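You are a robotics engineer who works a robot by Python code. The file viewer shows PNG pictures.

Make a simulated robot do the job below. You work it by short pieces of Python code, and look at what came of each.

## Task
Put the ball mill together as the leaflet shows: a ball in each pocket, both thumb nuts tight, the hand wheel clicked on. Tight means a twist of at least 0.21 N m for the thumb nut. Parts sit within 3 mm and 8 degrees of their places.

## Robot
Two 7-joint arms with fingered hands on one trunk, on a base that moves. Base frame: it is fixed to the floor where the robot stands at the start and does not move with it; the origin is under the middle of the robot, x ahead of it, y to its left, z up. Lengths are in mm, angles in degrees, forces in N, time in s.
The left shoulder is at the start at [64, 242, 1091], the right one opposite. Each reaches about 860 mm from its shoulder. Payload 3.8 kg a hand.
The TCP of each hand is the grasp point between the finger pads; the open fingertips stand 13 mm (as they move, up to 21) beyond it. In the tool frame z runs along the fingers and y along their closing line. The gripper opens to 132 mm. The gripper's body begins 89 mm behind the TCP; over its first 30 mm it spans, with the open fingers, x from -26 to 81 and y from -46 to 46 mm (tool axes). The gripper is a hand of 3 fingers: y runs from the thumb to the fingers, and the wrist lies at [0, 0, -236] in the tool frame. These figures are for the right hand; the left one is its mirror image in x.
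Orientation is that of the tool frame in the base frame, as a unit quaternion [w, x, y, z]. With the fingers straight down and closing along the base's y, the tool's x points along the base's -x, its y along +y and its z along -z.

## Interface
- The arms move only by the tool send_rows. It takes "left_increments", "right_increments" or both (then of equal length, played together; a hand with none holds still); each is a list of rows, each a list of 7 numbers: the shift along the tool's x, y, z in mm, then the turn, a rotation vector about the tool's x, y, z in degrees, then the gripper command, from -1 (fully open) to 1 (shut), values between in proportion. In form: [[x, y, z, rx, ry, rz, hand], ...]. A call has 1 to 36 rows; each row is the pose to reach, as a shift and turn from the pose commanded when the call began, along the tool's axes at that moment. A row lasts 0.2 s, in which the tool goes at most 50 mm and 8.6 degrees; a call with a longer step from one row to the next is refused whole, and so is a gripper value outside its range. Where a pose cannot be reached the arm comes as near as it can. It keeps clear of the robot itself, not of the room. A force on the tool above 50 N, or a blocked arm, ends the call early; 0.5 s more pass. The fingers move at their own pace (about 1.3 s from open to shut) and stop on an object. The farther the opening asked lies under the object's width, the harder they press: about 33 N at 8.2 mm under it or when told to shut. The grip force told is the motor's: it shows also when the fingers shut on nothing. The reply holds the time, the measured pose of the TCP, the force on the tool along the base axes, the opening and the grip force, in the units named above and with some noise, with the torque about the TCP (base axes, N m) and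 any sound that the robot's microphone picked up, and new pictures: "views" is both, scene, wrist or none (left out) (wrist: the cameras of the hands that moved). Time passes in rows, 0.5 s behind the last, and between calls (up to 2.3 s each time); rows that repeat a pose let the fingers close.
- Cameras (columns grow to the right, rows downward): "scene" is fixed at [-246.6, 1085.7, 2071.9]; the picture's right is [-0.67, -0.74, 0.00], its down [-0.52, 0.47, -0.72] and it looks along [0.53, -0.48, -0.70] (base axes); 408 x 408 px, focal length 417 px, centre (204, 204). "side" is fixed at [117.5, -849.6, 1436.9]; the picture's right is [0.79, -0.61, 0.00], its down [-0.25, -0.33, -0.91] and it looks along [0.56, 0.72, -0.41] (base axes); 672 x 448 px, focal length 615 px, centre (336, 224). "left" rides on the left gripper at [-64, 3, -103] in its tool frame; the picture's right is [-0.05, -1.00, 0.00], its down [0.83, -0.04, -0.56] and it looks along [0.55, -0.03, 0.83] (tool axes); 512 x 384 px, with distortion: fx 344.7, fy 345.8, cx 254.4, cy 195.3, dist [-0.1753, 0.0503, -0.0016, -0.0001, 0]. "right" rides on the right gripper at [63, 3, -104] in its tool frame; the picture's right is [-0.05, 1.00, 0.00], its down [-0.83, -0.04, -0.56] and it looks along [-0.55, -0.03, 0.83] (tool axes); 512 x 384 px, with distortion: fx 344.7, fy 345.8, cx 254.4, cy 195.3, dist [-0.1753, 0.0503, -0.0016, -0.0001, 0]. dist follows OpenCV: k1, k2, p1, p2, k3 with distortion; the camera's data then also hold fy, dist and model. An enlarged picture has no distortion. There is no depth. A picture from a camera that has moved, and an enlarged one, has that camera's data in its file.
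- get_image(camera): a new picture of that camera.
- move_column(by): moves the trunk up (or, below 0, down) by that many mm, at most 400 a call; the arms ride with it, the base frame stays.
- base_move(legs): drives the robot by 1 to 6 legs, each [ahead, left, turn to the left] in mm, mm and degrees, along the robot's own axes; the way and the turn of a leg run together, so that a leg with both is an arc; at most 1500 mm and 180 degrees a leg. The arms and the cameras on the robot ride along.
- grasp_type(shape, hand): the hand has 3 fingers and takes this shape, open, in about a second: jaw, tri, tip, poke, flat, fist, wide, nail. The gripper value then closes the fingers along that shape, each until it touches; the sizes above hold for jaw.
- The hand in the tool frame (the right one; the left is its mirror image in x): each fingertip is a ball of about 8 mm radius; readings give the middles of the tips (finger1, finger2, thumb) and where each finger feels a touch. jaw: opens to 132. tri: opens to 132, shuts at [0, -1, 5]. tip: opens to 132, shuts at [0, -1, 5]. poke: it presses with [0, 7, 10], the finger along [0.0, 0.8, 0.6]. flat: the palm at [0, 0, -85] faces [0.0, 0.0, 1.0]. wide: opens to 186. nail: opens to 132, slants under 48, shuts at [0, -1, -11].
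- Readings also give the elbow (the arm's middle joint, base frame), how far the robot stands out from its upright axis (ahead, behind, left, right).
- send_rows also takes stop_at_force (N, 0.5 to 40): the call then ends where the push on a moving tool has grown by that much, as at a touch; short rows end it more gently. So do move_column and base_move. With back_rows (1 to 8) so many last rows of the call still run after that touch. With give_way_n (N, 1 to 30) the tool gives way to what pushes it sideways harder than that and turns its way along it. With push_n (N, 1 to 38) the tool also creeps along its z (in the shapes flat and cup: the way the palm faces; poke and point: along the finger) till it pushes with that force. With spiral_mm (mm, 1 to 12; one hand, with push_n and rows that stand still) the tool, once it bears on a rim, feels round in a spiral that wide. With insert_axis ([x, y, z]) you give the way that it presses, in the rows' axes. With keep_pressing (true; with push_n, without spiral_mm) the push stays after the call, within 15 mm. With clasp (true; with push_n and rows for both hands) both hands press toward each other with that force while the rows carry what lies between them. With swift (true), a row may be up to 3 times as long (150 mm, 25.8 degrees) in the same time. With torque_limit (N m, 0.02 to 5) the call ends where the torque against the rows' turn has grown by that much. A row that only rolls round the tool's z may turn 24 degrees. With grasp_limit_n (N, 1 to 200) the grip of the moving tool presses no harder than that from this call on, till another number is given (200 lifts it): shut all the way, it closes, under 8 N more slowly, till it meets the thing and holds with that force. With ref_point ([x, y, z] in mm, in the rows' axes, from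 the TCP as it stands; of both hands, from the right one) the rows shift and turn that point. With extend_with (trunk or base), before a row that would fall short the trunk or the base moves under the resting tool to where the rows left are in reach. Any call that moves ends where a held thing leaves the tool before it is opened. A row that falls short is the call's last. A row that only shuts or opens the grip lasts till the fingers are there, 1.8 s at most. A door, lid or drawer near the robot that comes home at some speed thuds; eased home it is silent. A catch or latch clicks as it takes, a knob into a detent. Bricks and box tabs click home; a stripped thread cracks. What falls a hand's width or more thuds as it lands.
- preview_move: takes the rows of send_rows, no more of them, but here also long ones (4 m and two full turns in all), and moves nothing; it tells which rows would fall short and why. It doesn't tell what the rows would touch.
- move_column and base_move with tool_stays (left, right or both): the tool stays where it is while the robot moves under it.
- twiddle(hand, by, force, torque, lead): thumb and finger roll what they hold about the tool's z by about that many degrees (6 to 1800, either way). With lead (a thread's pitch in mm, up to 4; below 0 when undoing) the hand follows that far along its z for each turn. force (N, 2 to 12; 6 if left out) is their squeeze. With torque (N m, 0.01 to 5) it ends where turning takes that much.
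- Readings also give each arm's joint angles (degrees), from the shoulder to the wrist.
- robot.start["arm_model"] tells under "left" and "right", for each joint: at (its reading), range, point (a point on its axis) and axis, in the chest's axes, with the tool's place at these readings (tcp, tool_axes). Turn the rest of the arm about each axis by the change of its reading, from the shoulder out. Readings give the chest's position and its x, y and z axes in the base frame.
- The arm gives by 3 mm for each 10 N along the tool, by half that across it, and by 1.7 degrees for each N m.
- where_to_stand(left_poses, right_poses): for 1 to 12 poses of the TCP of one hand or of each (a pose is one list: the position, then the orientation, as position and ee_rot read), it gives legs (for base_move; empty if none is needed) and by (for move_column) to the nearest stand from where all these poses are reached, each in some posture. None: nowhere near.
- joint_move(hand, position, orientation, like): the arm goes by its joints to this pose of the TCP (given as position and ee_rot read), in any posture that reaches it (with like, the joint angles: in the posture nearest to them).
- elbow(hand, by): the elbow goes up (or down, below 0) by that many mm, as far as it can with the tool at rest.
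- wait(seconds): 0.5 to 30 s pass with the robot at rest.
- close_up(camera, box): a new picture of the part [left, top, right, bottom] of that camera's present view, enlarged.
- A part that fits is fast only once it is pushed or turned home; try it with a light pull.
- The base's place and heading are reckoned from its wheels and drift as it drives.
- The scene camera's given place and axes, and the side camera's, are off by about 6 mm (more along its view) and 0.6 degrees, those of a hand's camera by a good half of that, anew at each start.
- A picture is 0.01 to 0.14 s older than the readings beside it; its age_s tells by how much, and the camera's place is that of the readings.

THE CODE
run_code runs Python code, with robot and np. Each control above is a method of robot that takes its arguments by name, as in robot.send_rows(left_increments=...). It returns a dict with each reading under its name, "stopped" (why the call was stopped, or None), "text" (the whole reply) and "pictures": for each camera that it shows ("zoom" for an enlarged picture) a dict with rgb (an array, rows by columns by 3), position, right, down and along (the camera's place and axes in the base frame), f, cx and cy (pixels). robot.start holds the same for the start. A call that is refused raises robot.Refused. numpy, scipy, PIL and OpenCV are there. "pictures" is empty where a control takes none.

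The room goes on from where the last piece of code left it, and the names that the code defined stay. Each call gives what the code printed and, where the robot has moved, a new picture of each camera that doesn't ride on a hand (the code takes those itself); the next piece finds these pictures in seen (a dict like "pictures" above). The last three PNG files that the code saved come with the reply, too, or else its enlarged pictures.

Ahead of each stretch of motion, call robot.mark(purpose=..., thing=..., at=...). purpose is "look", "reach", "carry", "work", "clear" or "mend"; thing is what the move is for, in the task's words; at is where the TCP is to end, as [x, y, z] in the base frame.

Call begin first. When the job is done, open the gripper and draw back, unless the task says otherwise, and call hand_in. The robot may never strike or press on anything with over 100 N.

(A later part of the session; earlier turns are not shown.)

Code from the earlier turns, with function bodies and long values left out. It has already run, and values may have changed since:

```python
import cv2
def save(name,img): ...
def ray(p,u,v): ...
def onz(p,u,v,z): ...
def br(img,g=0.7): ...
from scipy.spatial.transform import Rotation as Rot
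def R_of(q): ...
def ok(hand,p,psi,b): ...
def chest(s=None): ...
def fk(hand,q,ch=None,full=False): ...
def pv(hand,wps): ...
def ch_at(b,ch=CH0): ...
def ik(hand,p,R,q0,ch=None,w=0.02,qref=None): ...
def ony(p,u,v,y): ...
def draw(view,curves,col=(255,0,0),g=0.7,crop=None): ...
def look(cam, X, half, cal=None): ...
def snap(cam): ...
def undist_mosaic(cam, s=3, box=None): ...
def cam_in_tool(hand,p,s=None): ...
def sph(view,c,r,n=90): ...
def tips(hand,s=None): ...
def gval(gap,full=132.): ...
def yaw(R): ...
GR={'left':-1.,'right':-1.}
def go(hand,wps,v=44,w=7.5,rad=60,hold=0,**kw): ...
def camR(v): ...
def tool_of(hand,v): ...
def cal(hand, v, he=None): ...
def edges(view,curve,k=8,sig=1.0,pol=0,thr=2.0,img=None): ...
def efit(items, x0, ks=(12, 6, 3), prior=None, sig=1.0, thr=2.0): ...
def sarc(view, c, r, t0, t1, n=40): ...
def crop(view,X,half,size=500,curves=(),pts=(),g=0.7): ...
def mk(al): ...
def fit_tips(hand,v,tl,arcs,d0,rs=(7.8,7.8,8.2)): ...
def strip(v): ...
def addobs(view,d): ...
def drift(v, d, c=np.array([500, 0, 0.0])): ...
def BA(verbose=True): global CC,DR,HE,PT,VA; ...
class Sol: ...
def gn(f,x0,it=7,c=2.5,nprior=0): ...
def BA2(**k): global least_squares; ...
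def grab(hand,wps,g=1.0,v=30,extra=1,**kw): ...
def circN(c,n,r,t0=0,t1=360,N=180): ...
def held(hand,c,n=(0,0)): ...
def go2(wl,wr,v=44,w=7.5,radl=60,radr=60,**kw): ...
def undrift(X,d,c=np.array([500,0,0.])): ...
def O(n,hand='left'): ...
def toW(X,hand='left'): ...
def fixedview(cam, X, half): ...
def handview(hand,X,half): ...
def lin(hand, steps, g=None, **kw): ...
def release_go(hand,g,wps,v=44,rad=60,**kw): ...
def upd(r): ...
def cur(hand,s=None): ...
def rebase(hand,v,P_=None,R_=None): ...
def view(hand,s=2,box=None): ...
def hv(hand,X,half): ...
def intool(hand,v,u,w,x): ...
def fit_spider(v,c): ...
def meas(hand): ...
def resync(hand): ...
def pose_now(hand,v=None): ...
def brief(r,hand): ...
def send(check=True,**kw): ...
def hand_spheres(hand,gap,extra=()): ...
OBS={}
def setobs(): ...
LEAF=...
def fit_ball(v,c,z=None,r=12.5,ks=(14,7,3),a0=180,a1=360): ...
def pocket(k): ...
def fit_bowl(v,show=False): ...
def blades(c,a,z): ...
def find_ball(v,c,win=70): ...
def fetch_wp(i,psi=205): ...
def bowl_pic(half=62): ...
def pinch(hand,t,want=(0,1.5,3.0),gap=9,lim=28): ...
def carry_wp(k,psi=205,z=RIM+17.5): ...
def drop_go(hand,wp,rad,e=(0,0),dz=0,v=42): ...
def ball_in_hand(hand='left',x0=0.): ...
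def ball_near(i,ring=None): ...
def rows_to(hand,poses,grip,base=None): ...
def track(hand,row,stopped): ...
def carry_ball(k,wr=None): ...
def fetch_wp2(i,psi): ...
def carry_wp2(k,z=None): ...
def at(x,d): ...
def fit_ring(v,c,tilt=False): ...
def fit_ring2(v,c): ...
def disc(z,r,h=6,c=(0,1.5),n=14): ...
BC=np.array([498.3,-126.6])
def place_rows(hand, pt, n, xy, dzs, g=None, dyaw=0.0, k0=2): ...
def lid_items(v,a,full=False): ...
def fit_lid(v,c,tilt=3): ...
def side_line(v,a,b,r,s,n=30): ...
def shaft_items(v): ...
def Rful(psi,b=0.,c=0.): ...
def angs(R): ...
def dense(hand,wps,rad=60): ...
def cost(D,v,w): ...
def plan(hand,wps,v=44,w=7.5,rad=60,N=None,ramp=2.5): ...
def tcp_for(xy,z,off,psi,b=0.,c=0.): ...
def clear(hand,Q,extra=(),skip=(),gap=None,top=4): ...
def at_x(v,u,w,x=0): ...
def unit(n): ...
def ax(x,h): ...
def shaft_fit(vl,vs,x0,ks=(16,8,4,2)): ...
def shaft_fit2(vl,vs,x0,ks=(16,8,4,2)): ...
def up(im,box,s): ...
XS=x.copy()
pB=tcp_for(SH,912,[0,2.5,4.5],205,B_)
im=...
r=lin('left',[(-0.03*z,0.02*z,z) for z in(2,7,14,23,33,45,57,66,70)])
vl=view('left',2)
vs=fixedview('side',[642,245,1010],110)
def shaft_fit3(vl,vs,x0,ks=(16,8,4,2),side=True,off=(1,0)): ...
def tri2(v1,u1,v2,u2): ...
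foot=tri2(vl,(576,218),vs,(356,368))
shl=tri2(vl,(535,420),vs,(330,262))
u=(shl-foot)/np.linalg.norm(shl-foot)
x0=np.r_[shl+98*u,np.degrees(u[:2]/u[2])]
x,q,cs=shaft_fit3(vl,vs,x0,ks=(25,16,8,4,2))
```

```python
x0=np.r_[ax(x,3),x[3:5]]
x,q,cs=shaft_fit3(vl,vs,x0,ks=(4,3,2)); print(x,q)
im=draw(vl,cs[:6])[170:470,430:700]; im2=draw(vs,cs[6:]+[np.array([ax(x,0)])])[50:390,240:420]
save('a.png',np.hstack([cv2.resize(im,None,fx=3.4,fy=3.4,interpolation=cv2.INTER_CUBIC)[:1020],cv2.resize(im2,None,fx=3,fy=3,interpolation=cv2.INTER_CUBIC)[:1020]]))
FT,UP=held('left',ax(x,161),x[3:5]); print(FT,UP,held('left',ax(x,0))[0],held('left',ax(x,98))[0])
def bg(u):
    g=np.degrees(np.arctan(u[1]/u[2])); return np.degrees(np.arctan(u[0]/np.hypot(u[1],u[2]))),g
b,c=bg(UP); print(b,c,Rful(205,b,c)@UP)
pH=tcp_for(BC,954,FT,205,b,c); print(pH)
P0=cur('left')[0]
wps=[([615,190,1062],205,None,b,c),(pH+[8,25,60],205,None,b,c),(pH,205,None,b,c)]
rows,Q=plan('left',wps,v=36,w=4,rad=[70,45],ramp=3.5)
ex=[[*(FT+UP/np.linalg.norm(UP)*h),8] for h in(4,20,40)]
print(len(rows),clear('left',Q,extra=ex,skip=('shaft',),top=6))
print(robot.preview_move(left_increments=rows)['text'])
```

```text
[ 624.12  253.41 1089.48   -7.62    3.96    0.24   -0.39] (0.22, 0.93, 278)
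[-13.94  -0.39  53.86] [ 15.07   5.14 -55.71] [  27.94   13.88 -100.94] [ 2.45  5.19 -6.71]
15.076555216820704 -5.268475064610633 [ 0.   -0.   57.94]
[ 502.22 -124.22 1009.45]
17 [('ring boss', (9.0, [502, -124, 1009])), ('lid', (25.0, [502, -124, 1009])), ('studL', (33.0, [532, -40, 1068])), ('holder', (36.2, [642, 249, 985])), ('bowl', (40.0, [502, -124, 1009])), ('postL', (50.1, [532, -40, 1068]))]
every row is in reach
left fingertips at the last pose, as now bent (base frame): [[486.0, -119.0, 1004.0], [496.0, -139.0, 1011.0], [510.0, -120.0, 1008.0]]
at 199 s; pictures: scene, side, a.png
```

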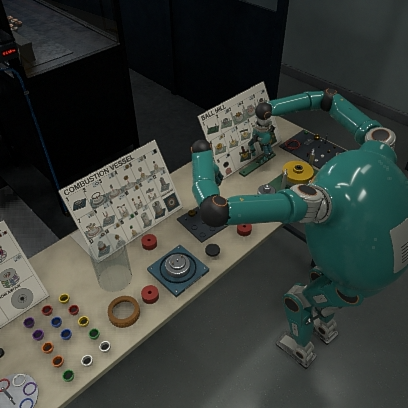

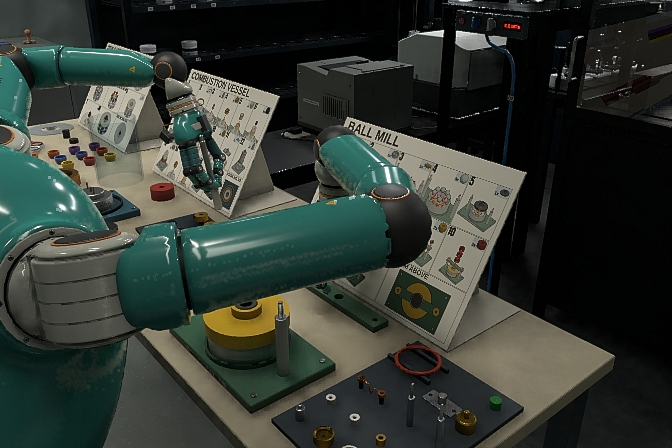

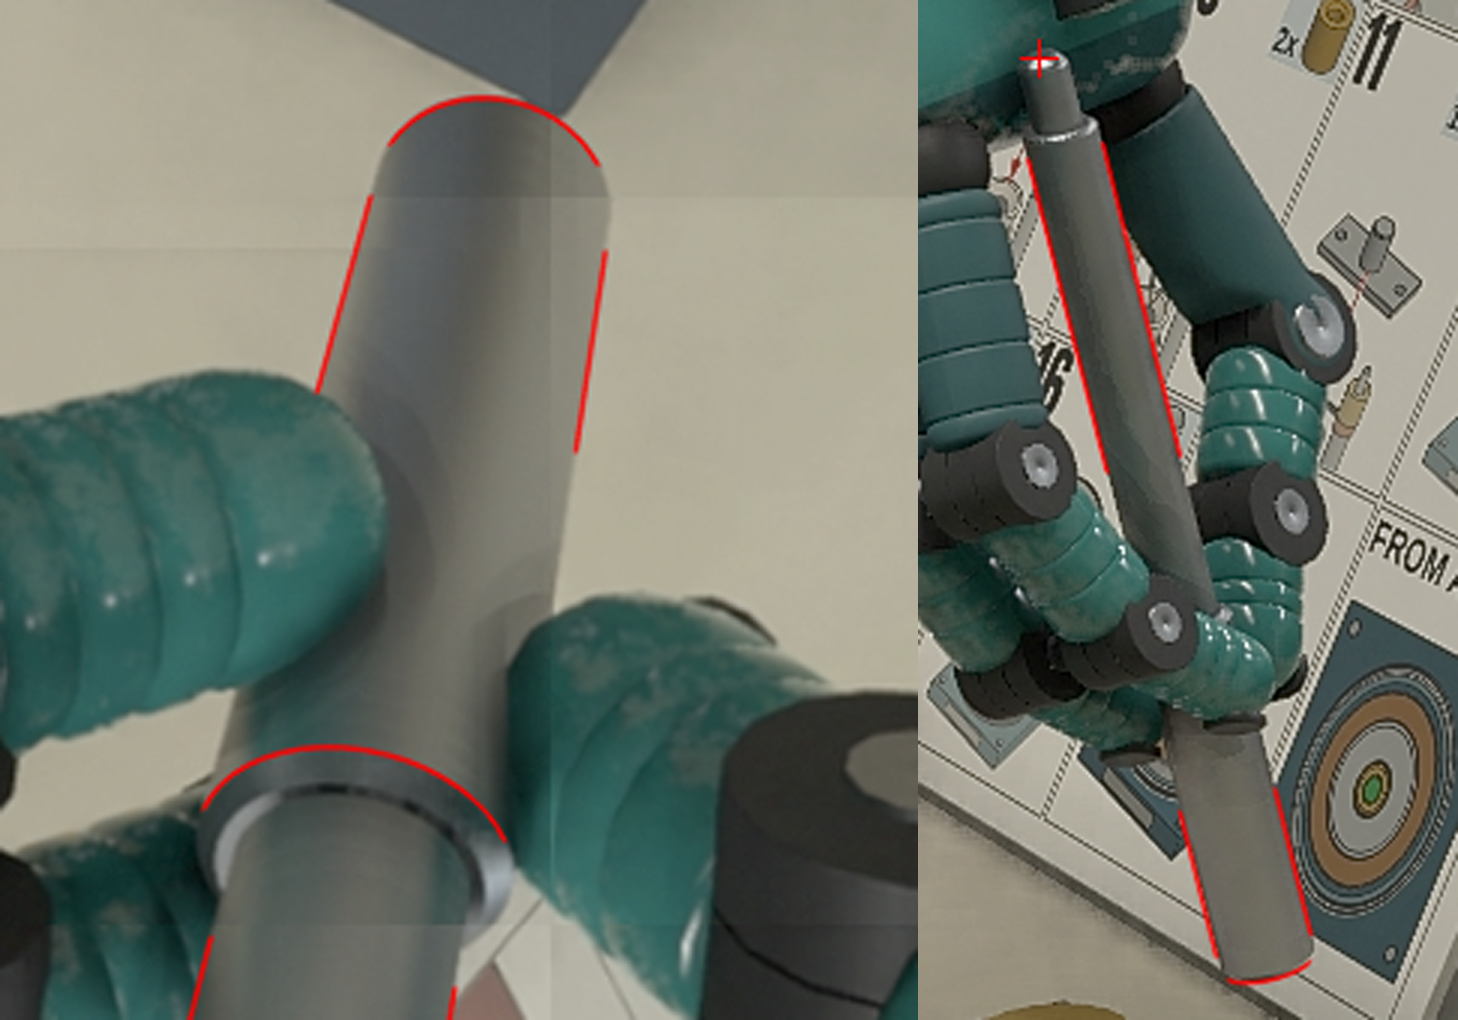

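```python
robot.mark(purpose='carry',thing='shaft',at=[float(a) for a in pH])
r=send(left_increments=rows)
del OBS['shaft']
print(r.get('left_touch'),r['left_fingertips'])
vl=view('left',2)
P_,R_=cur('left'); u=R_@UP; x0=np.r_[P_+R_@(FT+161*UP/np.linalg.norm(UP)),np.degrees(u[:2]/u[2])]
x,q,cs=shaft_fit3(vl,None,x0,ks=(14,8,4,2),side=False); print(x0,x,q,'foot',ax(x,161)); print(held('left',ax(x,161),x[3:5]))
save('a.png',draw(vl,cs[:6]+[circN(np.r_[BC[:2],940],[0,0],10.4,0,360,40),circN(np.r_[BC[:2],924.5],[0,0],64,0,360,80)]))
vs=fixedview('side',[498,-127,990],110); save('b.png',br(vs['rgb'],0.7))
```

```text
t=202.6 L pos=[501.4, -125.0, 1009.9] F=[0.1, 0.3, -1.5] T=[0.0, -0.03, 0.02] gap=8.8 grip=19.8 touch=[[-7.5, 8.2, 5.7], [6.2, 8.1, 2.6], [0.1, -3.3, 2.5]] q=[139, 42, -83, 118, -69, 63, 129]
   est [ 501.54 -124.44 1009.39] yaw 203.8 innov [-1.27 -0.41 -0.11]
[[-7.5, 8.2, 5.7], [6.2, 8.1, 2.6], [0.1, -3.3, 2.5]] [[-11.2, 12.0, 5.0], [11.4, 10.5, 5.0], [0.2, -9.4, 3.6]]
[ 497.   -126.27 1114.92   -0.34    0.31] [ 497.73 -124.43 1114.9    -0.17    1.19    1.      0.  ] (0.14, 0.97, 183) foot [ 498.21 -127.77  953.94]
(array([-13.28,  -0.36,  54.04]), array([ 14.21,   4.57, -55.34]))
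at 203 s; pictures: scene, side, a.png, b.png
```

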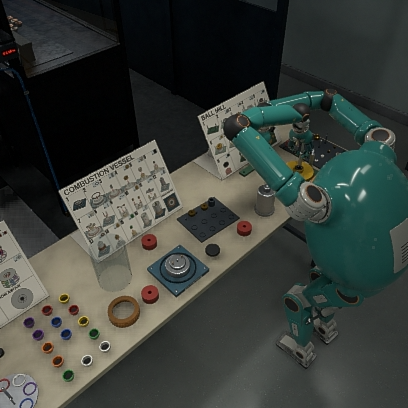

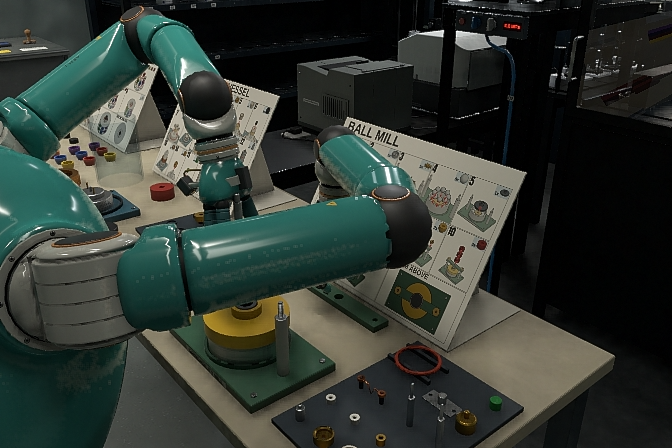

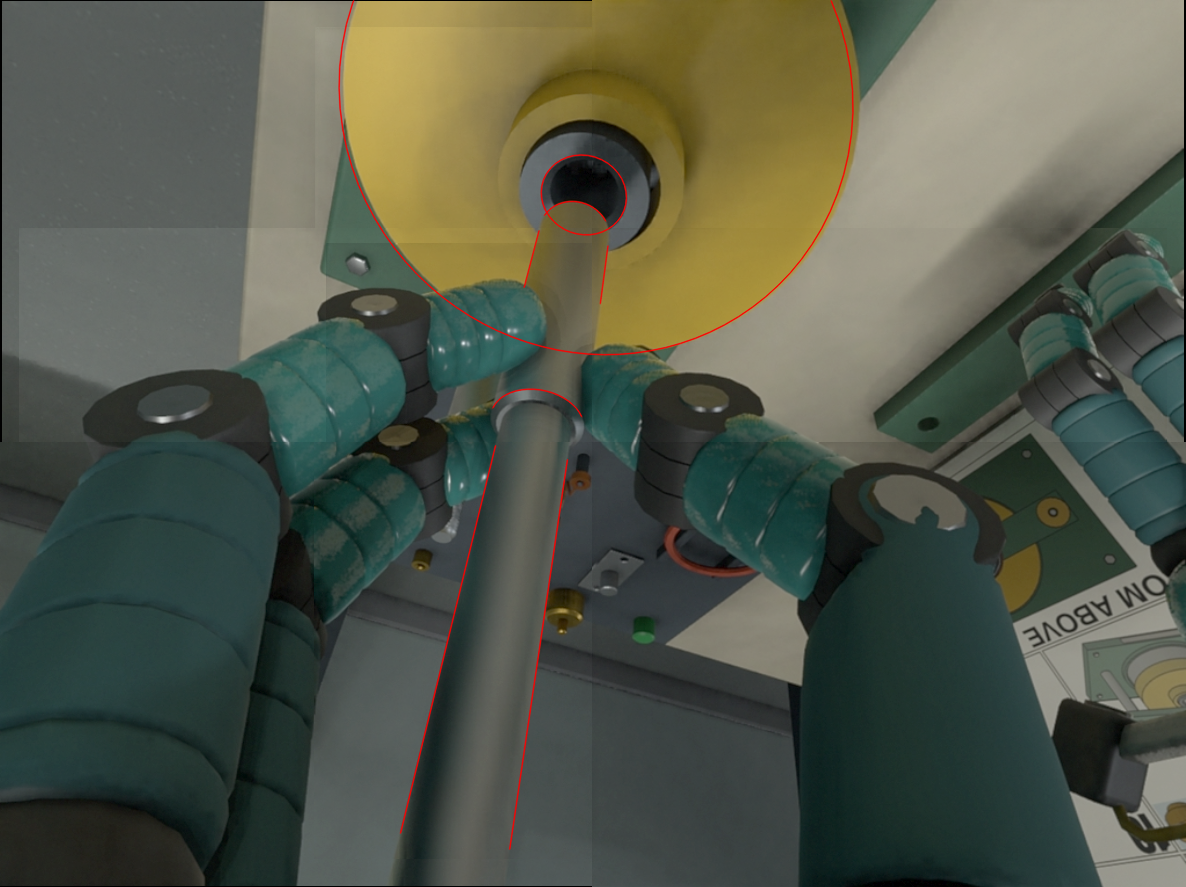

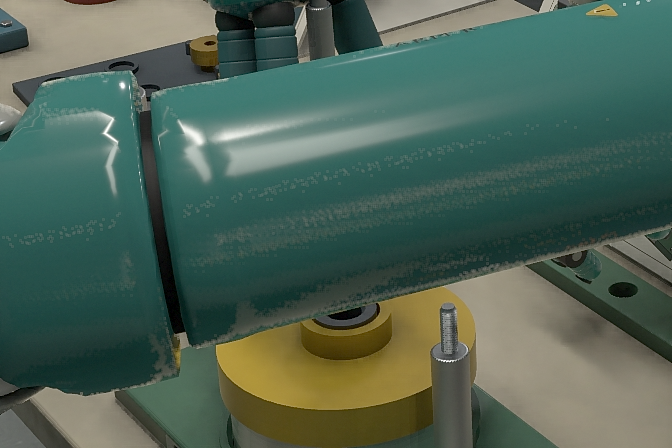

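```python
vz=hv('left',[498,-127,945],35)
y,q,E=efit([(vz,lambda y:circN(np.r_[y[:2],940],[0,0],y[2],-10,240,50)),(vz,lambda y:circN(np.r_[y[:2],940],[0,0],y[3],0,230,50))],[498.3,-126.6,16,10.4],ks=(10,5,3,2))
print(y,q)
save('a.png',cv2.resize(draw(vz,[circN(np.r_[y[:2],940],[0,0],r_,0,360,60) for r_ in y[2:]]+cs[:2]+cs[4:5]),None,fx=2,fy=2,interpolation=cv2.INTER_CUBIC))
```

```text
[ 498.43 -126.81   15.86   10.44] (0.11, 0.99, 100)
at 203 s; pictures: a.png
```

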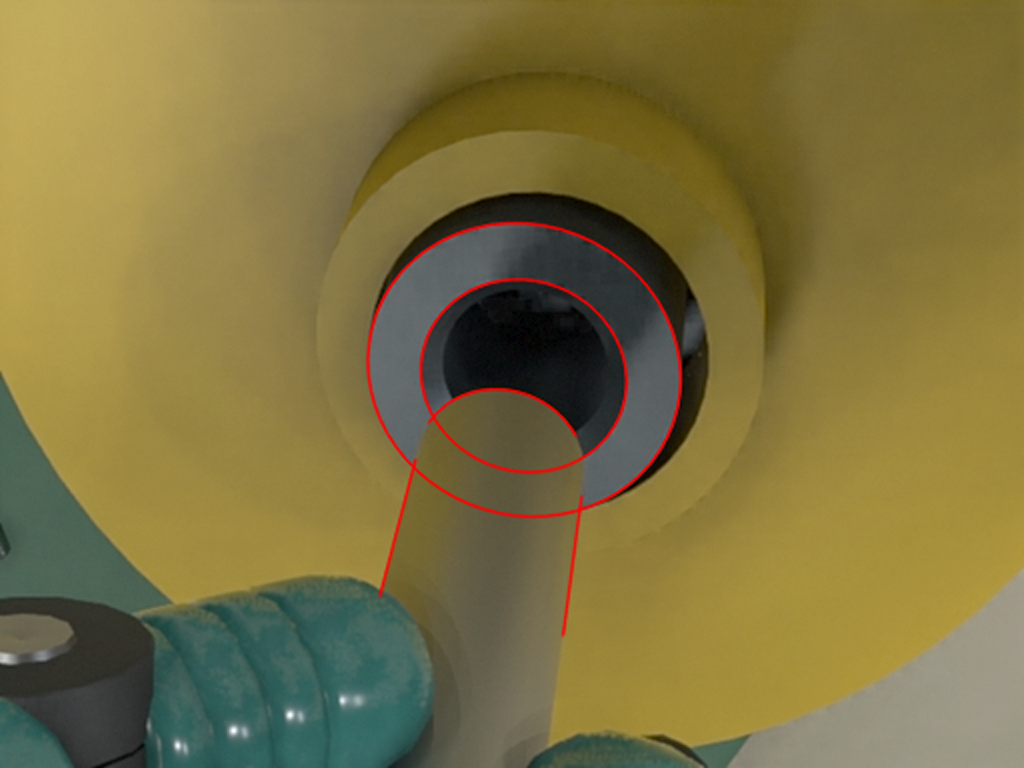

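```python
rows=place_rows('left',ax(x,161),x[3:5],y[:2],[3,7,11,15,19,23,27,31,34,36.5,38.5,40,41.5])
robot.mark(purpose='carry',thing='shaft',at=[501,-124,972])
z0=cur('left')[0][2]
r=send(left_increments=rows,stop_at_force=4)
print(r['text'][:600]); print('sank',z0-cur('left')[0][2])
vl=view('left',2)
P_,R_=cur('left'); FT,UP=np.array([-13.28,-0.36,54.04]),np.array([14.21,4.57,-55.34]); u=R_@UP; x0=np.r_[P_+R_@(FT+161*UP/np.linalg.norm(UP)),np.degrees(u[:2]/u[2])]
def shaft_fit4(vl,x0,ks=(14,8,4,2)):
    a=yaw(cur('left')[1])
    it=[(vl,lambda x,s=s:side_line(vl,ax(x,126),ax(x,136),8,s,12)) for s in(1,-1)]+[(vl,lambda x,s=s:side_line(vl,ax(x,35),ax(x,92),6,s,40)) for s in(1,-1)]+[(vl,lambda x:circN(ax(x,99),x[3:5],8,a-160,a-20,20))]
    x,q,E=efit(it,x0[:5],ks=ks,prior=[5,5,5,5,5]); return x,q,[i[1](x) for i in it]
x,q,cs=shaft_fit4(vl,x0); print(x0,x,q,'foot',ax(x,161))
save('a.png',draw(vl,cs))
```

```text
t=206.0 L stopped=stopped in row 13 (left hand): the force on the tool changed by as much as was asked; the  pos=[502.4, -123.7, 971.6] F=[0.3, 0.2, -0.4] T=[0.03, -0.01, -0.01] gap=9.3 grip=20.3 touch=[[-7.3, 8.4, 7.0], [7.0, 8.6, 3.6], [0.0, -4.1, 2.5]] q=[137, 39, -86, 119, -74, 61, 131]
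   est [ 501.3  -123.98  971.54] yaw 203.9 innov [-0.63  0.65  3.61]
time: 206.0
left_position: [502.4, -123.7, 971.6]
left_ee_rot: [0.101, 0.834, -0.536, 0.081]
left_wrist_force: [0.3, 0.2, -0.4]
left_ft_torque: [0.03, -0.01, -0.01]
left_finger_gap: 9.3
left_grasp_force: 20.3
left_shape: jaw
left_fingertips: [[-12.4, 11.3, 4.2], [11.4, 10.5, 5.0], [0.2, -9.4, 3.6]]
left_touch: [[-7.3, 8.4, 7.0], [7.0, 8.6, 3.6], [0.0, -4.1, 2.5]]
left_joint angles: [136.8, 39.0, -86.3, 119.1, -73.6, 60.6, 131.3]
left_elbow: [539.6, 222.3, 1268.5]
right_position: [695.0, -94.2, 900.3]
right_ee_rot: [-0.001, 0.72, -0.694, -0.001]
right_wrist_force: [-0.2, -0.3, -0.2]
right_ft_to
sank 37.847706669830814
[ 497.94 -126.28 1077.04    0.08   -0.06] [ 497.7  -125.22 1077.7    -0.05    0.21] (0.12, 0.95, 115) foot [ 497.84 -125.81  916.7 ]
at 206 s; pictures: scene, side, a.png
```

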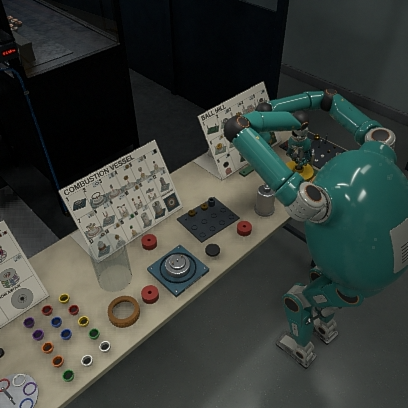

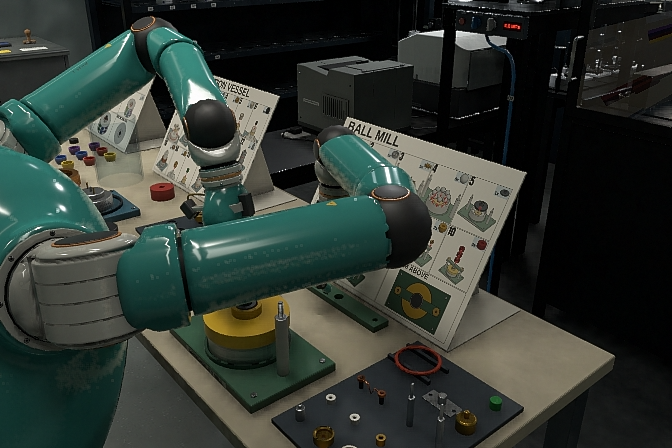

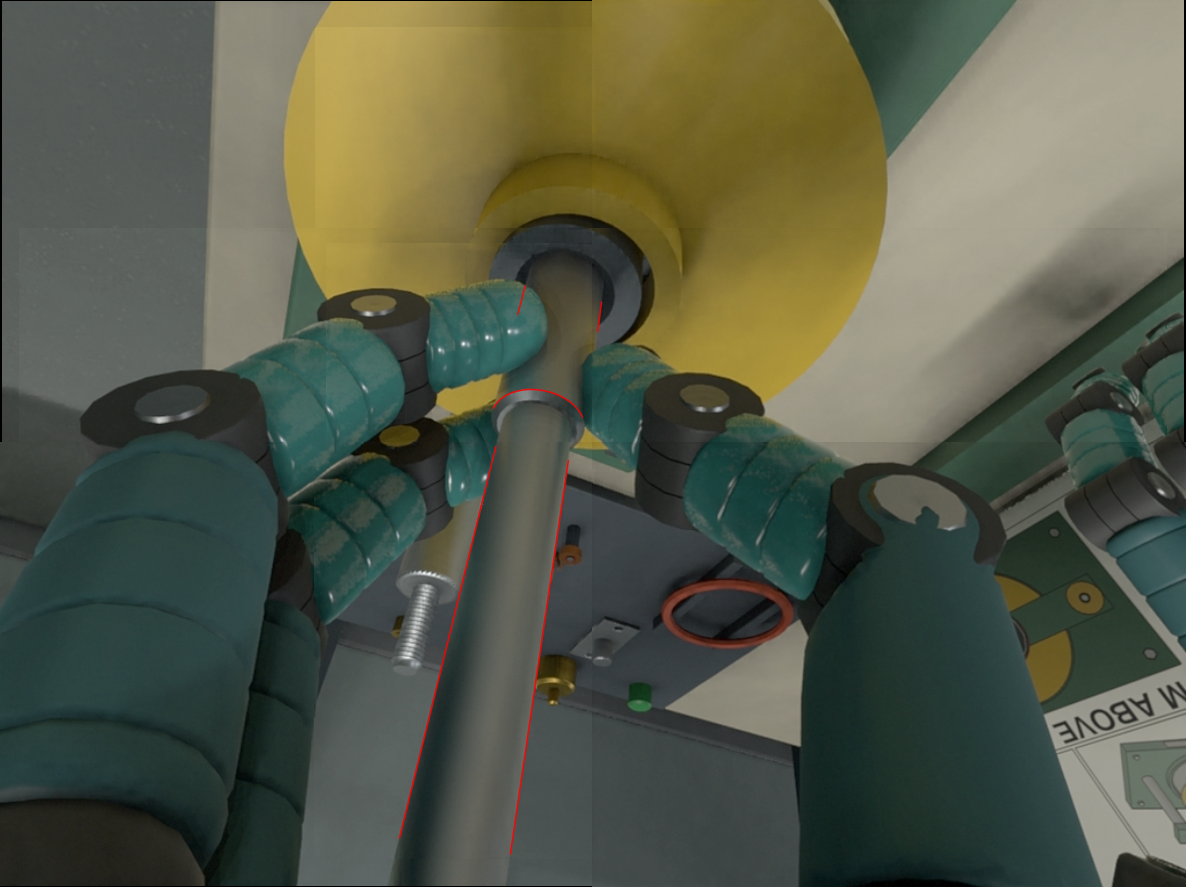

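```python
vr=view('right',2)
print(cur('right')[0],angs(cur('right')[1]),O('barM','right'),O('barL','right'),O('barR','right'))
def barpts(x):
    d=np.array([np.cos(np.radians(x[3])),np.sin(np.radians(x[3])),0]); e=np.array([d[1],-d[0],0]); c=x[:3]
    return c,d,e
def barcurves(x,hw=17):
    c,d,e=barpts(x); t=np.linspace(-105,40,50)[:,None]
    return [circN(c,[0,0],9,0,360,40),circN(c-95*d,[0,0],5,0,360,24),circN(c+95*d,[0,0],5,0,360,24),c+t*d+hw*e,c+t*d-hw*e]
save('a.png',draw(vr,barcurves(np.array([699,-97,863.7,92]))))
```

```text
[694.52 -95.35 900.21] (np.float64(182.0404284543928), np.float64(-0.028853225652636986), np.float64(-0.01231208574104336)) [698.77 -96.61 864.14] [695.12  -1.65 863.92] [ 702.25 -191.63  863.93]
at 206 s; pictures: a.png
```

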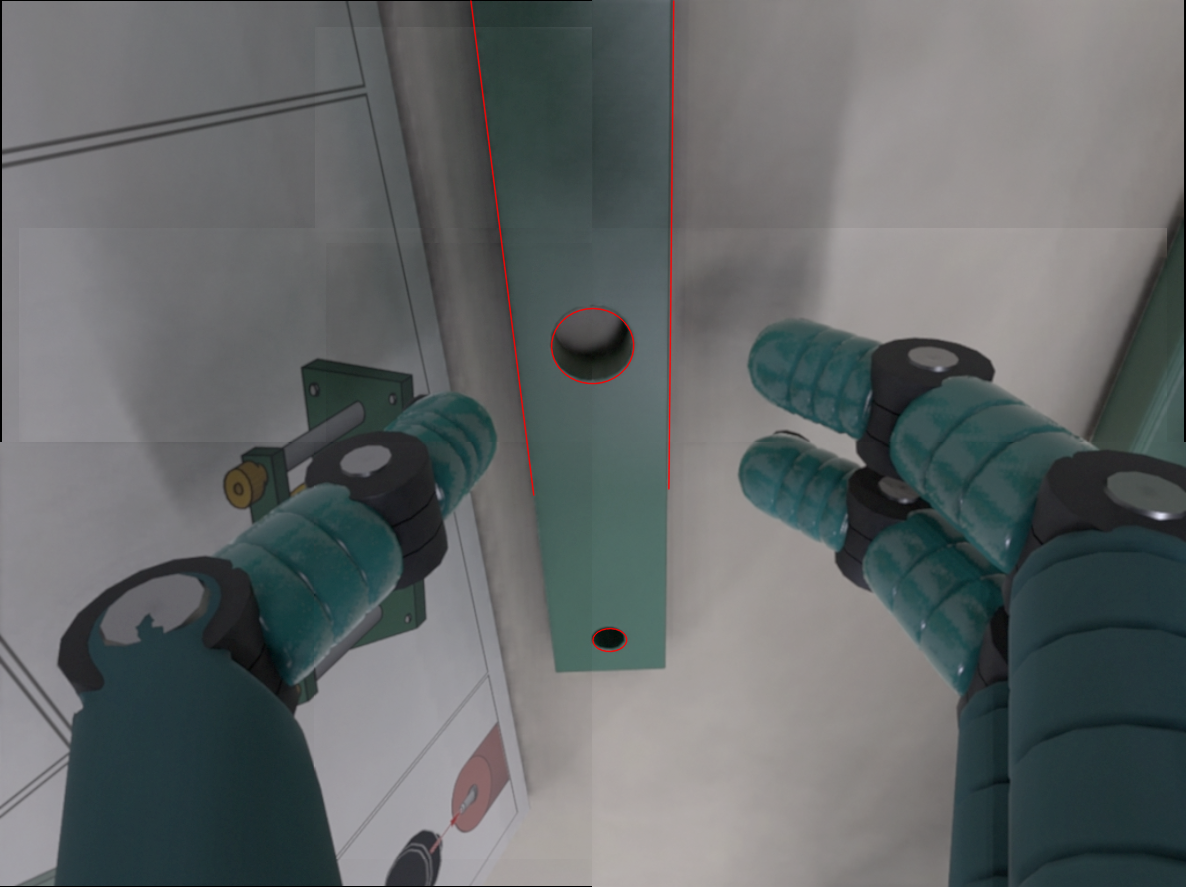

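```python
it=[(vr,lambda x,i=i:barcurves(np.r_[x[:2],863.7,x[2]],x[3])[i]) for i in(0,2,3,4)]
xb,q,E=efit(it,[699,-97,92,17],ks=(6,3,2)); print(xb,q)
for uv in[(378,5),(430,290),(500,660),(528,808)]: print(onz(vr,*uv,851.5))
for uv in[(347,3),(480,650),(515,818)]: print(onz(vr,*uv,855))
print(LEAF)
# nut 2 from the scene picture
sc=fixedview('scene',[645,315,875],70)
ss=fixedview('side',[645,315,875],50)
n1=np.array([642.5,284.5,880]); n2=np.array([649,346,880.])
y1,q1,_=efit([(ss,lambda y:circN(np.r_[y[:2],880],[0,0],14.8,0,360,50)),(sc,lambda y:circN(np.r_[y[:2],880],[0,0],14.8,0,360,50))],n2[:2],ks=(12,6,3)); print(y1,q1)
save('a.png',np.hstack([draw(sc,[circN(n,[0,0],15,0,360,40) for n in(n1,np.r_[y1,880])]),draw(ss,[circN(n,[0,0],15,0,360,40) for n in(n1,np.r_[y1,880])])[:408]]))
```

```text
[699.15 -97.79  91.95  16.96] (0.31, 0.83, 120)
[ 737.04 -160.74  851.5 ]
[ 735.66 -106.31  851.5 ]
[731.62  20.85 851.5 ]
[728.75 110.95 851.5 ]
[ 741.63 -161.2   855.  ]
[736.76  11.63 855.  ]
[733.75 111.78 855.  ]
[(array([730.97,  99.43, 851.  ]), array([ 749.47, -314.43,  851.  ])), (array([702.43, 756.21, 851.  ]), array([716.94, 340.32, 851.  ]))]
[650.64 346.7 ] (0.22, 0.82, 68)
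at 206 s; pictures: a.png
```

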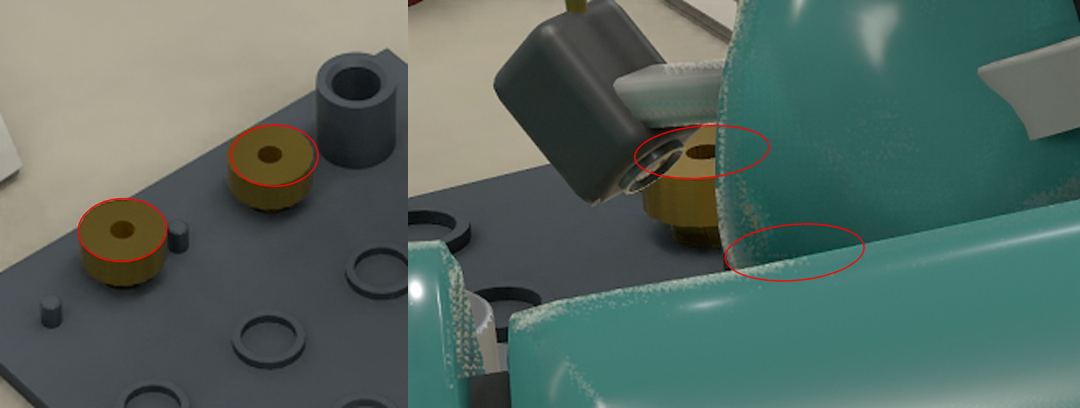

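```python
robot.mark(purpose='clear',thing='shaft',at=[501,-124,972])
r=lin('left',[(0,0,0,gval(19))],grasp_limit_n=200)
print(r.get('left_touch'),r['left_fingertips'])
vl=view('left',2)
x,q,cs=shaft_fit4(vl,x,ks=(20,10,4,2)); print(x,q,'foot',ax(x,161))
save('a.png',draw(vl,cs))
```

```text
t=207.1 L pos=[502.4, -123.5, 971.6] F=[-0.8, 0.7, 0.3] Fm=[0.1, 0.03, 0.28] T=[0.02, 0.02, 0.0] gap=16.2 grip=0.1 q=[137, 39, -86, 119, -74, 61, 131]
   est [ 501.32 -123.87  971.53] yaw 203.9 innov [ 0.04  0.21 -0.01]
None [[-12.0, 15.9, 4.9], [11.7, 13.4, 5.7], [0.5, -14.7, 3.0]]
[ 498.18 -125.51 1079.92    0.02    0.31] (0.15, 0.86, 112) foot [ 498.12 -126.37  918.92]
at 207 s; pictures: scene, side, a.png
```

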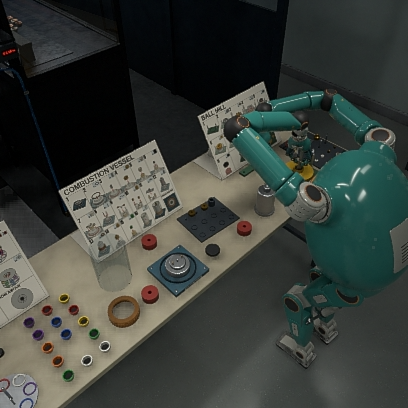

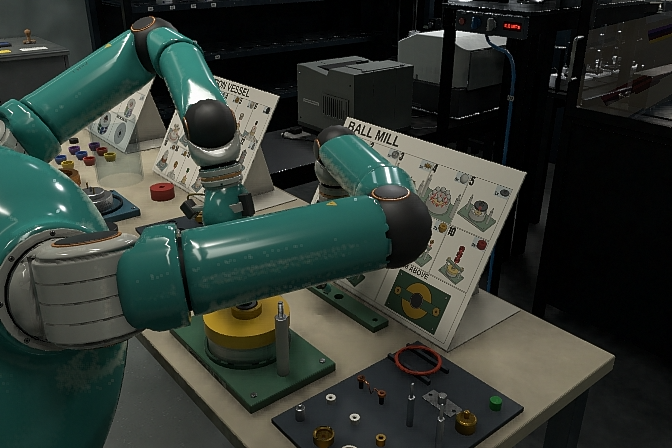

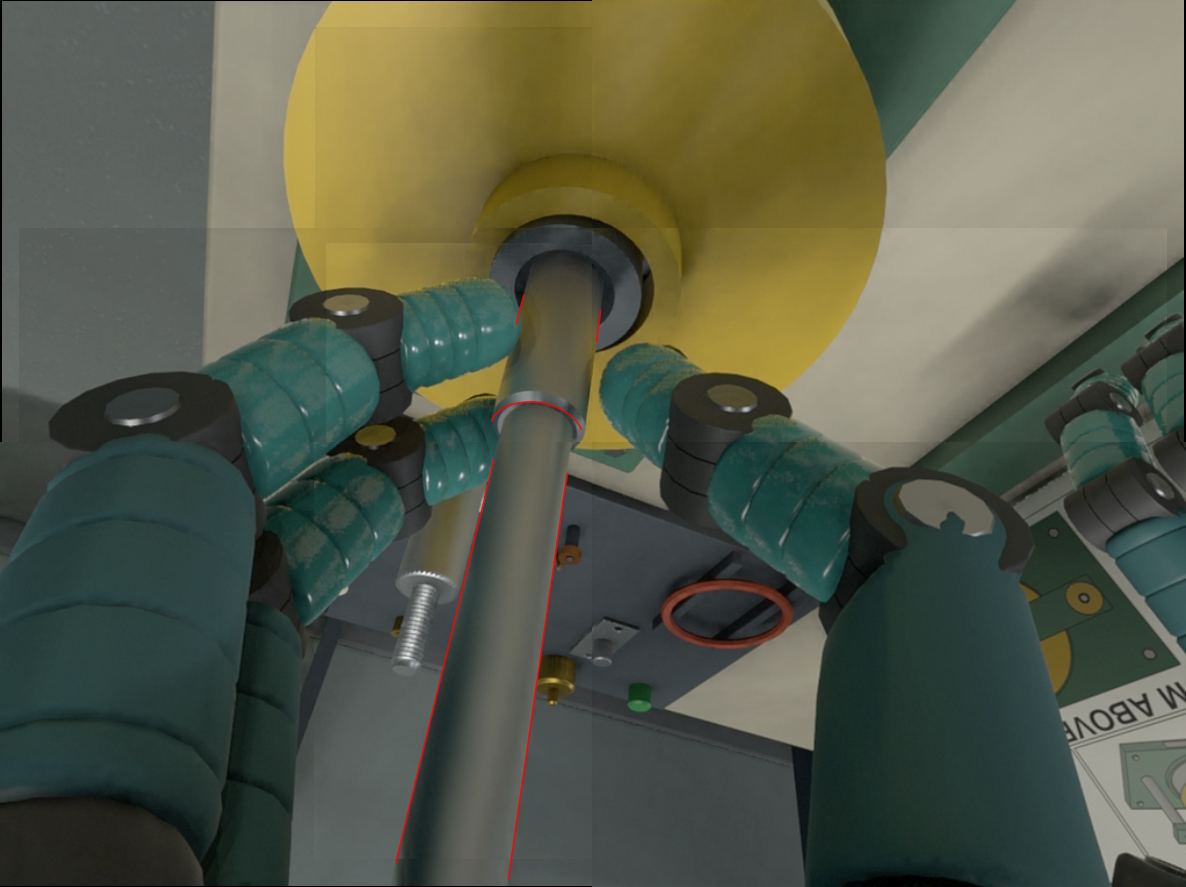

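```python
OBS['shaft']=[498.2,-126.2,8,980]; OBS['shaft top']=[498.2,-126.2,6,1078]; OBS['nut2'][:2]=[650.6,346.7]
P_,R_=cur('left'); a,b,c=angs(R_); dc=np.array([np.cos(np.radians(a-90)),np.sin(np.radians(a-90)),0]); df=np.array([np.cos(np.radians(a)),np.sin(np.radians(a)),0])
N1=np.array([642.5,284.5])
GR['left']=gval(48)
wl=[(P_+30*dc+4*df+[0,0,18],a,gval(48),b,c),(P_+75*dc+4*df+[0,0,75],a,None,b,c),([590,170,1035],190,gval(70)),(np.r_[N1,975],180,gval(100)),(np.r_[N1,925],180,-1)]
rowsL,QL=plan('left',wl,v=42,rad=[15,35,70,40],ramp=3)
print(len(rowsL),clear('left',QL,top=8,skip=('shaft top','shaft')))
for q_ in QL[:7]:
    R=Rful(q_[3],q_[5],q_[6]); print(q_.round(1),[(R.T@(np.r_[498.2,-126,z]-q_[:3])).round(0) for z in(1078,1020,q_[2]-4)])
pG=np.array([699.15-2.2,-97.8,867.3])
rowsR,QR=plan('right',[(pG+[0,0,22],182),(pG,182)],v=9,rad=8)
print(len(rowsR),clear('right',QR,top=3))
```

```text
16 [('ring boss', (16.9, [501, -124, 972])), ('studL', (28.8, [476, -76, 1018])), ('lid', (30.5, [501, -124, 972])), ('vessel pin', (38.1, [547, 92, 1039])), ('postL', (42.1, [481, -88, 1005])), ('bowl', (45.5, [501, -124, 972])), ('vessel boss', (48.2, [547, 92, 1039])), ('leaf1', (56.3, [642, 284, 925]))]
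[ 498.1 -118.9  975.1  205.1    0.3   14.2   -4.8] [array([ 32.,  11., -98.]), array([ 17.,   6., -42.]), array([5., 2., 6.])]
[ 488.7 -104.   985.9  205.1    0.3   14.2   -4.8] [array([ 46.,   8., -83.]), array([ 32.,   3., -27.]), array([22., -0., 10.])]
[ 477.8  -83.1 1011.   205.1    0.3   14.2   -4.8] [array([ 63.,   4., -53.]), array([48., -1.,  3.]), array([45., -2., 15.])]
[ 472.4  -54.6 1039.4  204.6    0.3   13.7   -4.6] [array([ 83.,   8., -19.]), array([69.,  3., 37.]), array([73.,  4., 22.])]
[ 487.9  -17.3 1044.5  202.4    0.2   11.7   -3.9] [array([109.,  33.,  -9.]), array([97., 29., 47.]), array([101.,  30.,  27.])]
[ 507.7   19.  1042.6  200.     0.2    9.4   -3.2] [array([137.,  59., -10.]), array([128.,  56.,  47.]), array([131.,  57.,  29.])]
[ 527.5   55.4 1040.8  197.6    0.1    7.2   -2.4] [array([167.,  83., -13.]), array([160.,  81.,  45.]), array([162.,  82.,  28.])]
7 [('leaf0', (6.7, [697, -98, 867])), ('lid', (71.5, [697, -98, 867])), ('bowl', (76.6, [697, -98, 868]))]
at 207 s; pictures: none, as the robot has not moved
```

```python
n=len(rowsL)
rowsR,QR=plan('right',[(pG+[0,0,22],182),(pG,182)],v=9,rad=8,N=n-3)
rowsR=rowsR+[rowsR[-1]]+[rowsR[-1][:6]+[gval(22)]]*2
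robot.mark(purpose='reach',thing='cross bar',at=[float(a) for a in pG])
r=send(left_increments=rowsL,right_increments=rowsR)
print(r.get('right_touch'),r['right_fingertips'])
vr=view('right',2)
it=[(vr,lambda x,i=i:barcurves(np.r_[x[:2],x[3],x[2]])[i]) for i in(0,2,3,4)]
xb2,q,E=efit(it,[697.5,-97.8,92,864],ks=(14,6,3,2),prior=[5,5,5,2]); print(xb2,q)
save('a.png',draw(vr,barcurves(np.r_[xb2[:2],xb2[3],xb2[2]])))
ss=fixedview('scene',[498,-127,990],130); save('b.png',br(ss['rgb'],0.7))
```

```text
t=210.8 L pos=[644.4, 283.1, 925.0] F=[0.4, -0.6, 0.2] T=[-0.01, 0.02, -0.03] gap=130.7 grip=0.1 q=[114, 88, -89, 110, -77, 82, 45]
   est [643.52 283.72 924.77] yaw 180.0 innov [ 1.69 -1.29 -0.38]
t=210.8 R pos=[697.8, -97.5, 866.3] F=[1.1, -0.1, 0.4] T=[0.0, -0.02, 0.04] gap=30.4 grip=32.4 touch=[[12.2, 16.1, 4.4], [-11.5, 16.4, 4.6], [-0.4, -18.5, 4.6]] q=[105, 46, -75, 93, 90, -87, -112]
   est [697.21 -97.71 867.03] yaw 182.0 innov [ 0.64  0.23 -0.65]
[[12.2, 16.1, 4.4], [-11.5, 16.4, 4.6], [-0.4, -18.5, 4.6]] [[11.9, 22.0, 4.4], [-11.9, 22.4, 4.9], [0.2, -22.8, 4.7]]
[698.13 -98.05  91.99 863.16] (0.39, 0.76, 128)
at 211 s; pictures: scene, side, a.png, b.png
```

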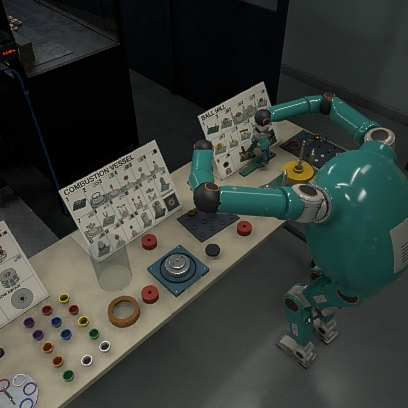

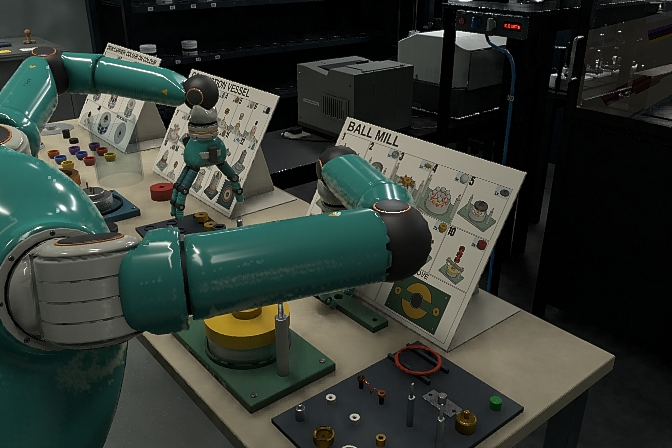

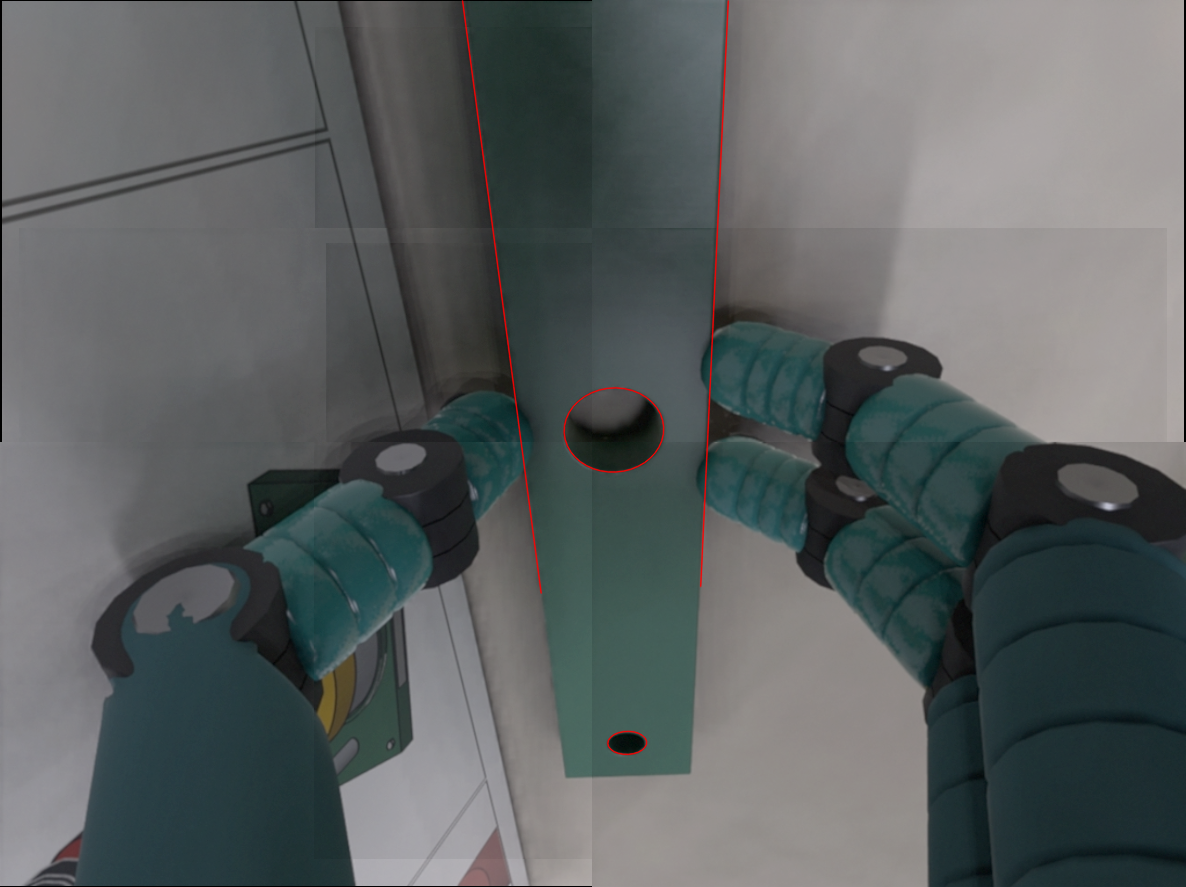

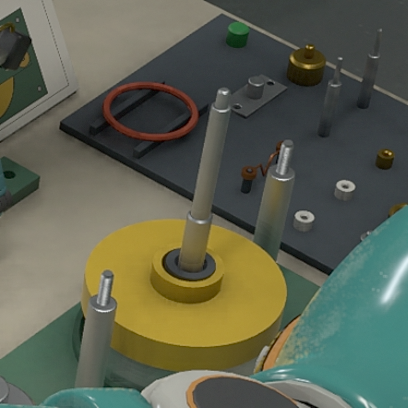

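```python
robot.mark(purpose='carry',thing='cross bar',at=[695,-98,879])
r=lin('right',[(0,0,1),(-0.3,0,3.5),(-1,0,7),(-1.7,0,10),(-2,0,12)])
print(r.get('right_touch'),r['right_fingertips'])
def barc(x,hw=17,t0=-55,t1=108):
    R=Rot.from_euler('ZYX',[x[3],x[4],x[5]],degrees=True).as_matrix(); d,e,n=R.T; c=x[:3]; t=np.linspace(t0,t1,60)[:,None]
    def ci(c,r,N): a=np.linspace(0,2*np.pi,N)[:,None]; return c+r*(np.cos(a)*d+np.sin(a)*e)
    return [ci(c,9,40),ci(c+95*d,5,24),c+t*d+hw*e,c+t*d-hw*e,c+111*d+np.linspace(-14,14,12)[:,None]*e,ci(c-95*d,5,24)]
def bar_fit(vr,x0,ks=(10,5,3,2)):
    it=[(vr,lambda x,i=i:barc(x)[i]) for i in range(5)]
    x,q,E=efit(it,x0,ks=ks,prior=[5,5,5,5,5,5]); return x,q
x0,q=bar_fit(vr,[698.1,-98,863.5,92,0,0]); print(x0,q)
vr=view('right',2)
xb,q=bar_fit(vr,x0+[-2,0,11,0,0,0],ks=(16,8,4,2)); print(xb,q,held('right',xb[:3])[0])
save('a.png',draw(vr,barc(xb)))
```

```text
t=212.3 R pos=[695.0, -97.4, 880.3] F=[0.1, -0.8, -1.5] T=[-0.03, -0.02, 0.0] gap=25.6 grip=15.8 touch=[[12.2, 10.5, 4.7], [-11.2, 11.0, 5.0], [1.6, -20.4, 12.7]] q=[106, 47, -74, 93, 91, -88, -112]
   est [694.96 -97.54 879.4 ] yaw 182.1 innov [-0.72  0.47  1.05]
[[12.2, 10.5, 4.7], [-11.2, 11.0, 5.0], [1.6, -20.4, 12.7]] [[11.3, 15.4, 4.0], [-12.6, 15.0, 2.8], [0.4, -19.3, 3.3]]
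[698.16 -97.91 862.97  91.93   0.21   0.09] (0.24, 0.8, 178)
[ 699.86 -102.05  880.91   91.3     2.89   15.46] (0.31, 0.75, 138) [ 4.68 -4.74 -1.51]
at 212 s; pictures: scene, side, a.png
```

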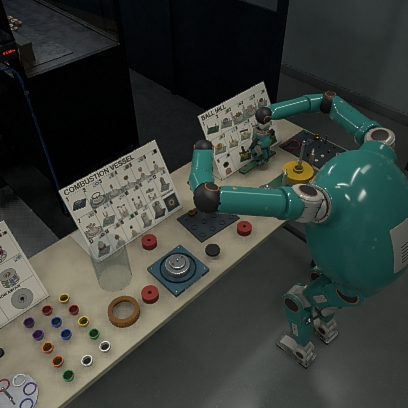

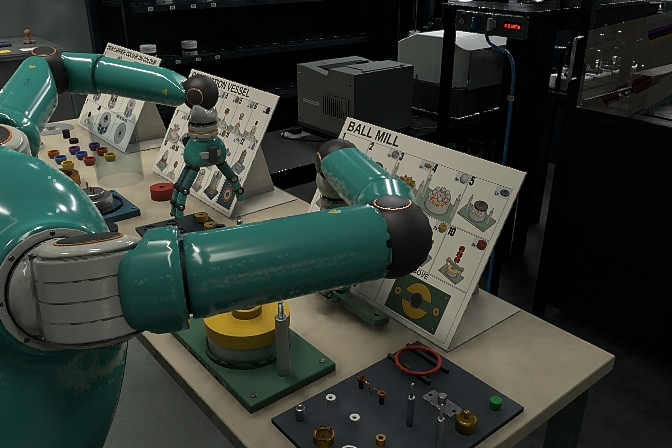

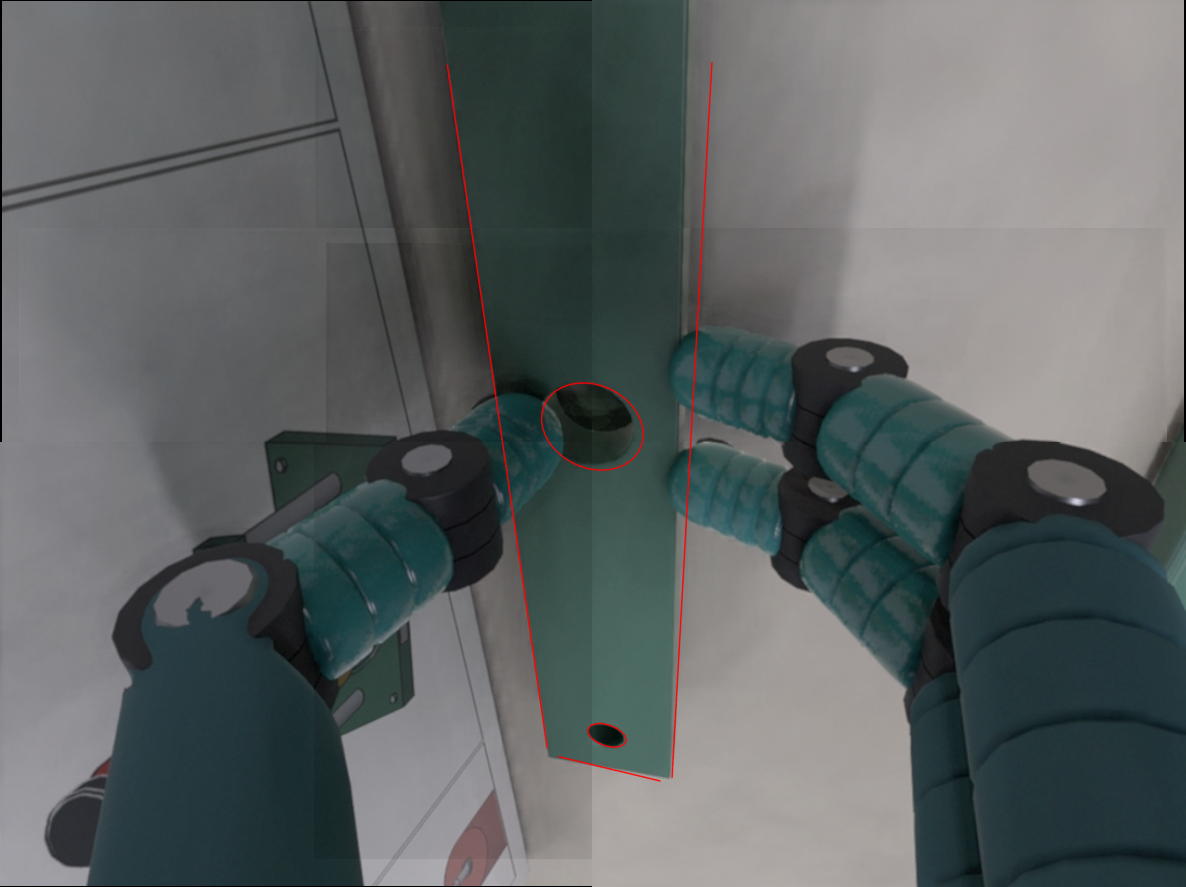

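```python
robot.mark(purpose='mend',thing='cross bar',at=[661,-99,915])
d=np.array([np.cos(np.radians(182)),np.sin(np.radians(182)),0]); g0=GR['right']
steps=[(*(d*s+[0,0,z]),g0) for s,z in[(2,0),(8,-0.5),(16,-1),(24,-1.5),(30,-2),(32,-2)]]+[(*(d*32+[0,0,-2]),gval(48))]+[(*(d*s+[0,0,z]),gval(gp)) for s,z,gp in[(32.5,4,52),(33.5,18,65),(34.5,31,80),(35,36,95)]]
r=lin('right',steps)
vr=view('right',2)
xb,q=bar_fit(vr,[661,-99,863,92,0,0],ks=(25,16,8,4,2)); print(xb,q)
save('a.png',draw(vr,barc(xb)))
```

```text
t=215.6 R pos=[660.3, -99.4, 915.0] F=[-1.0, -1.0, -0.5] T=[0.0, 0.0, 0.03] gap=90.0 grip=0.0 q=[109, 51, -72, 102, 95, -91, -106]
   est [659.72 -98.75 915.38] yaw 182.1 innov [-0.79  0.06 -0.06]
[654.29 -61.99 779.75  85.37 -44.32 -42.  ] (0.85, 0.54, 76)
at 216 s; pictures: scene, side, a.png
```

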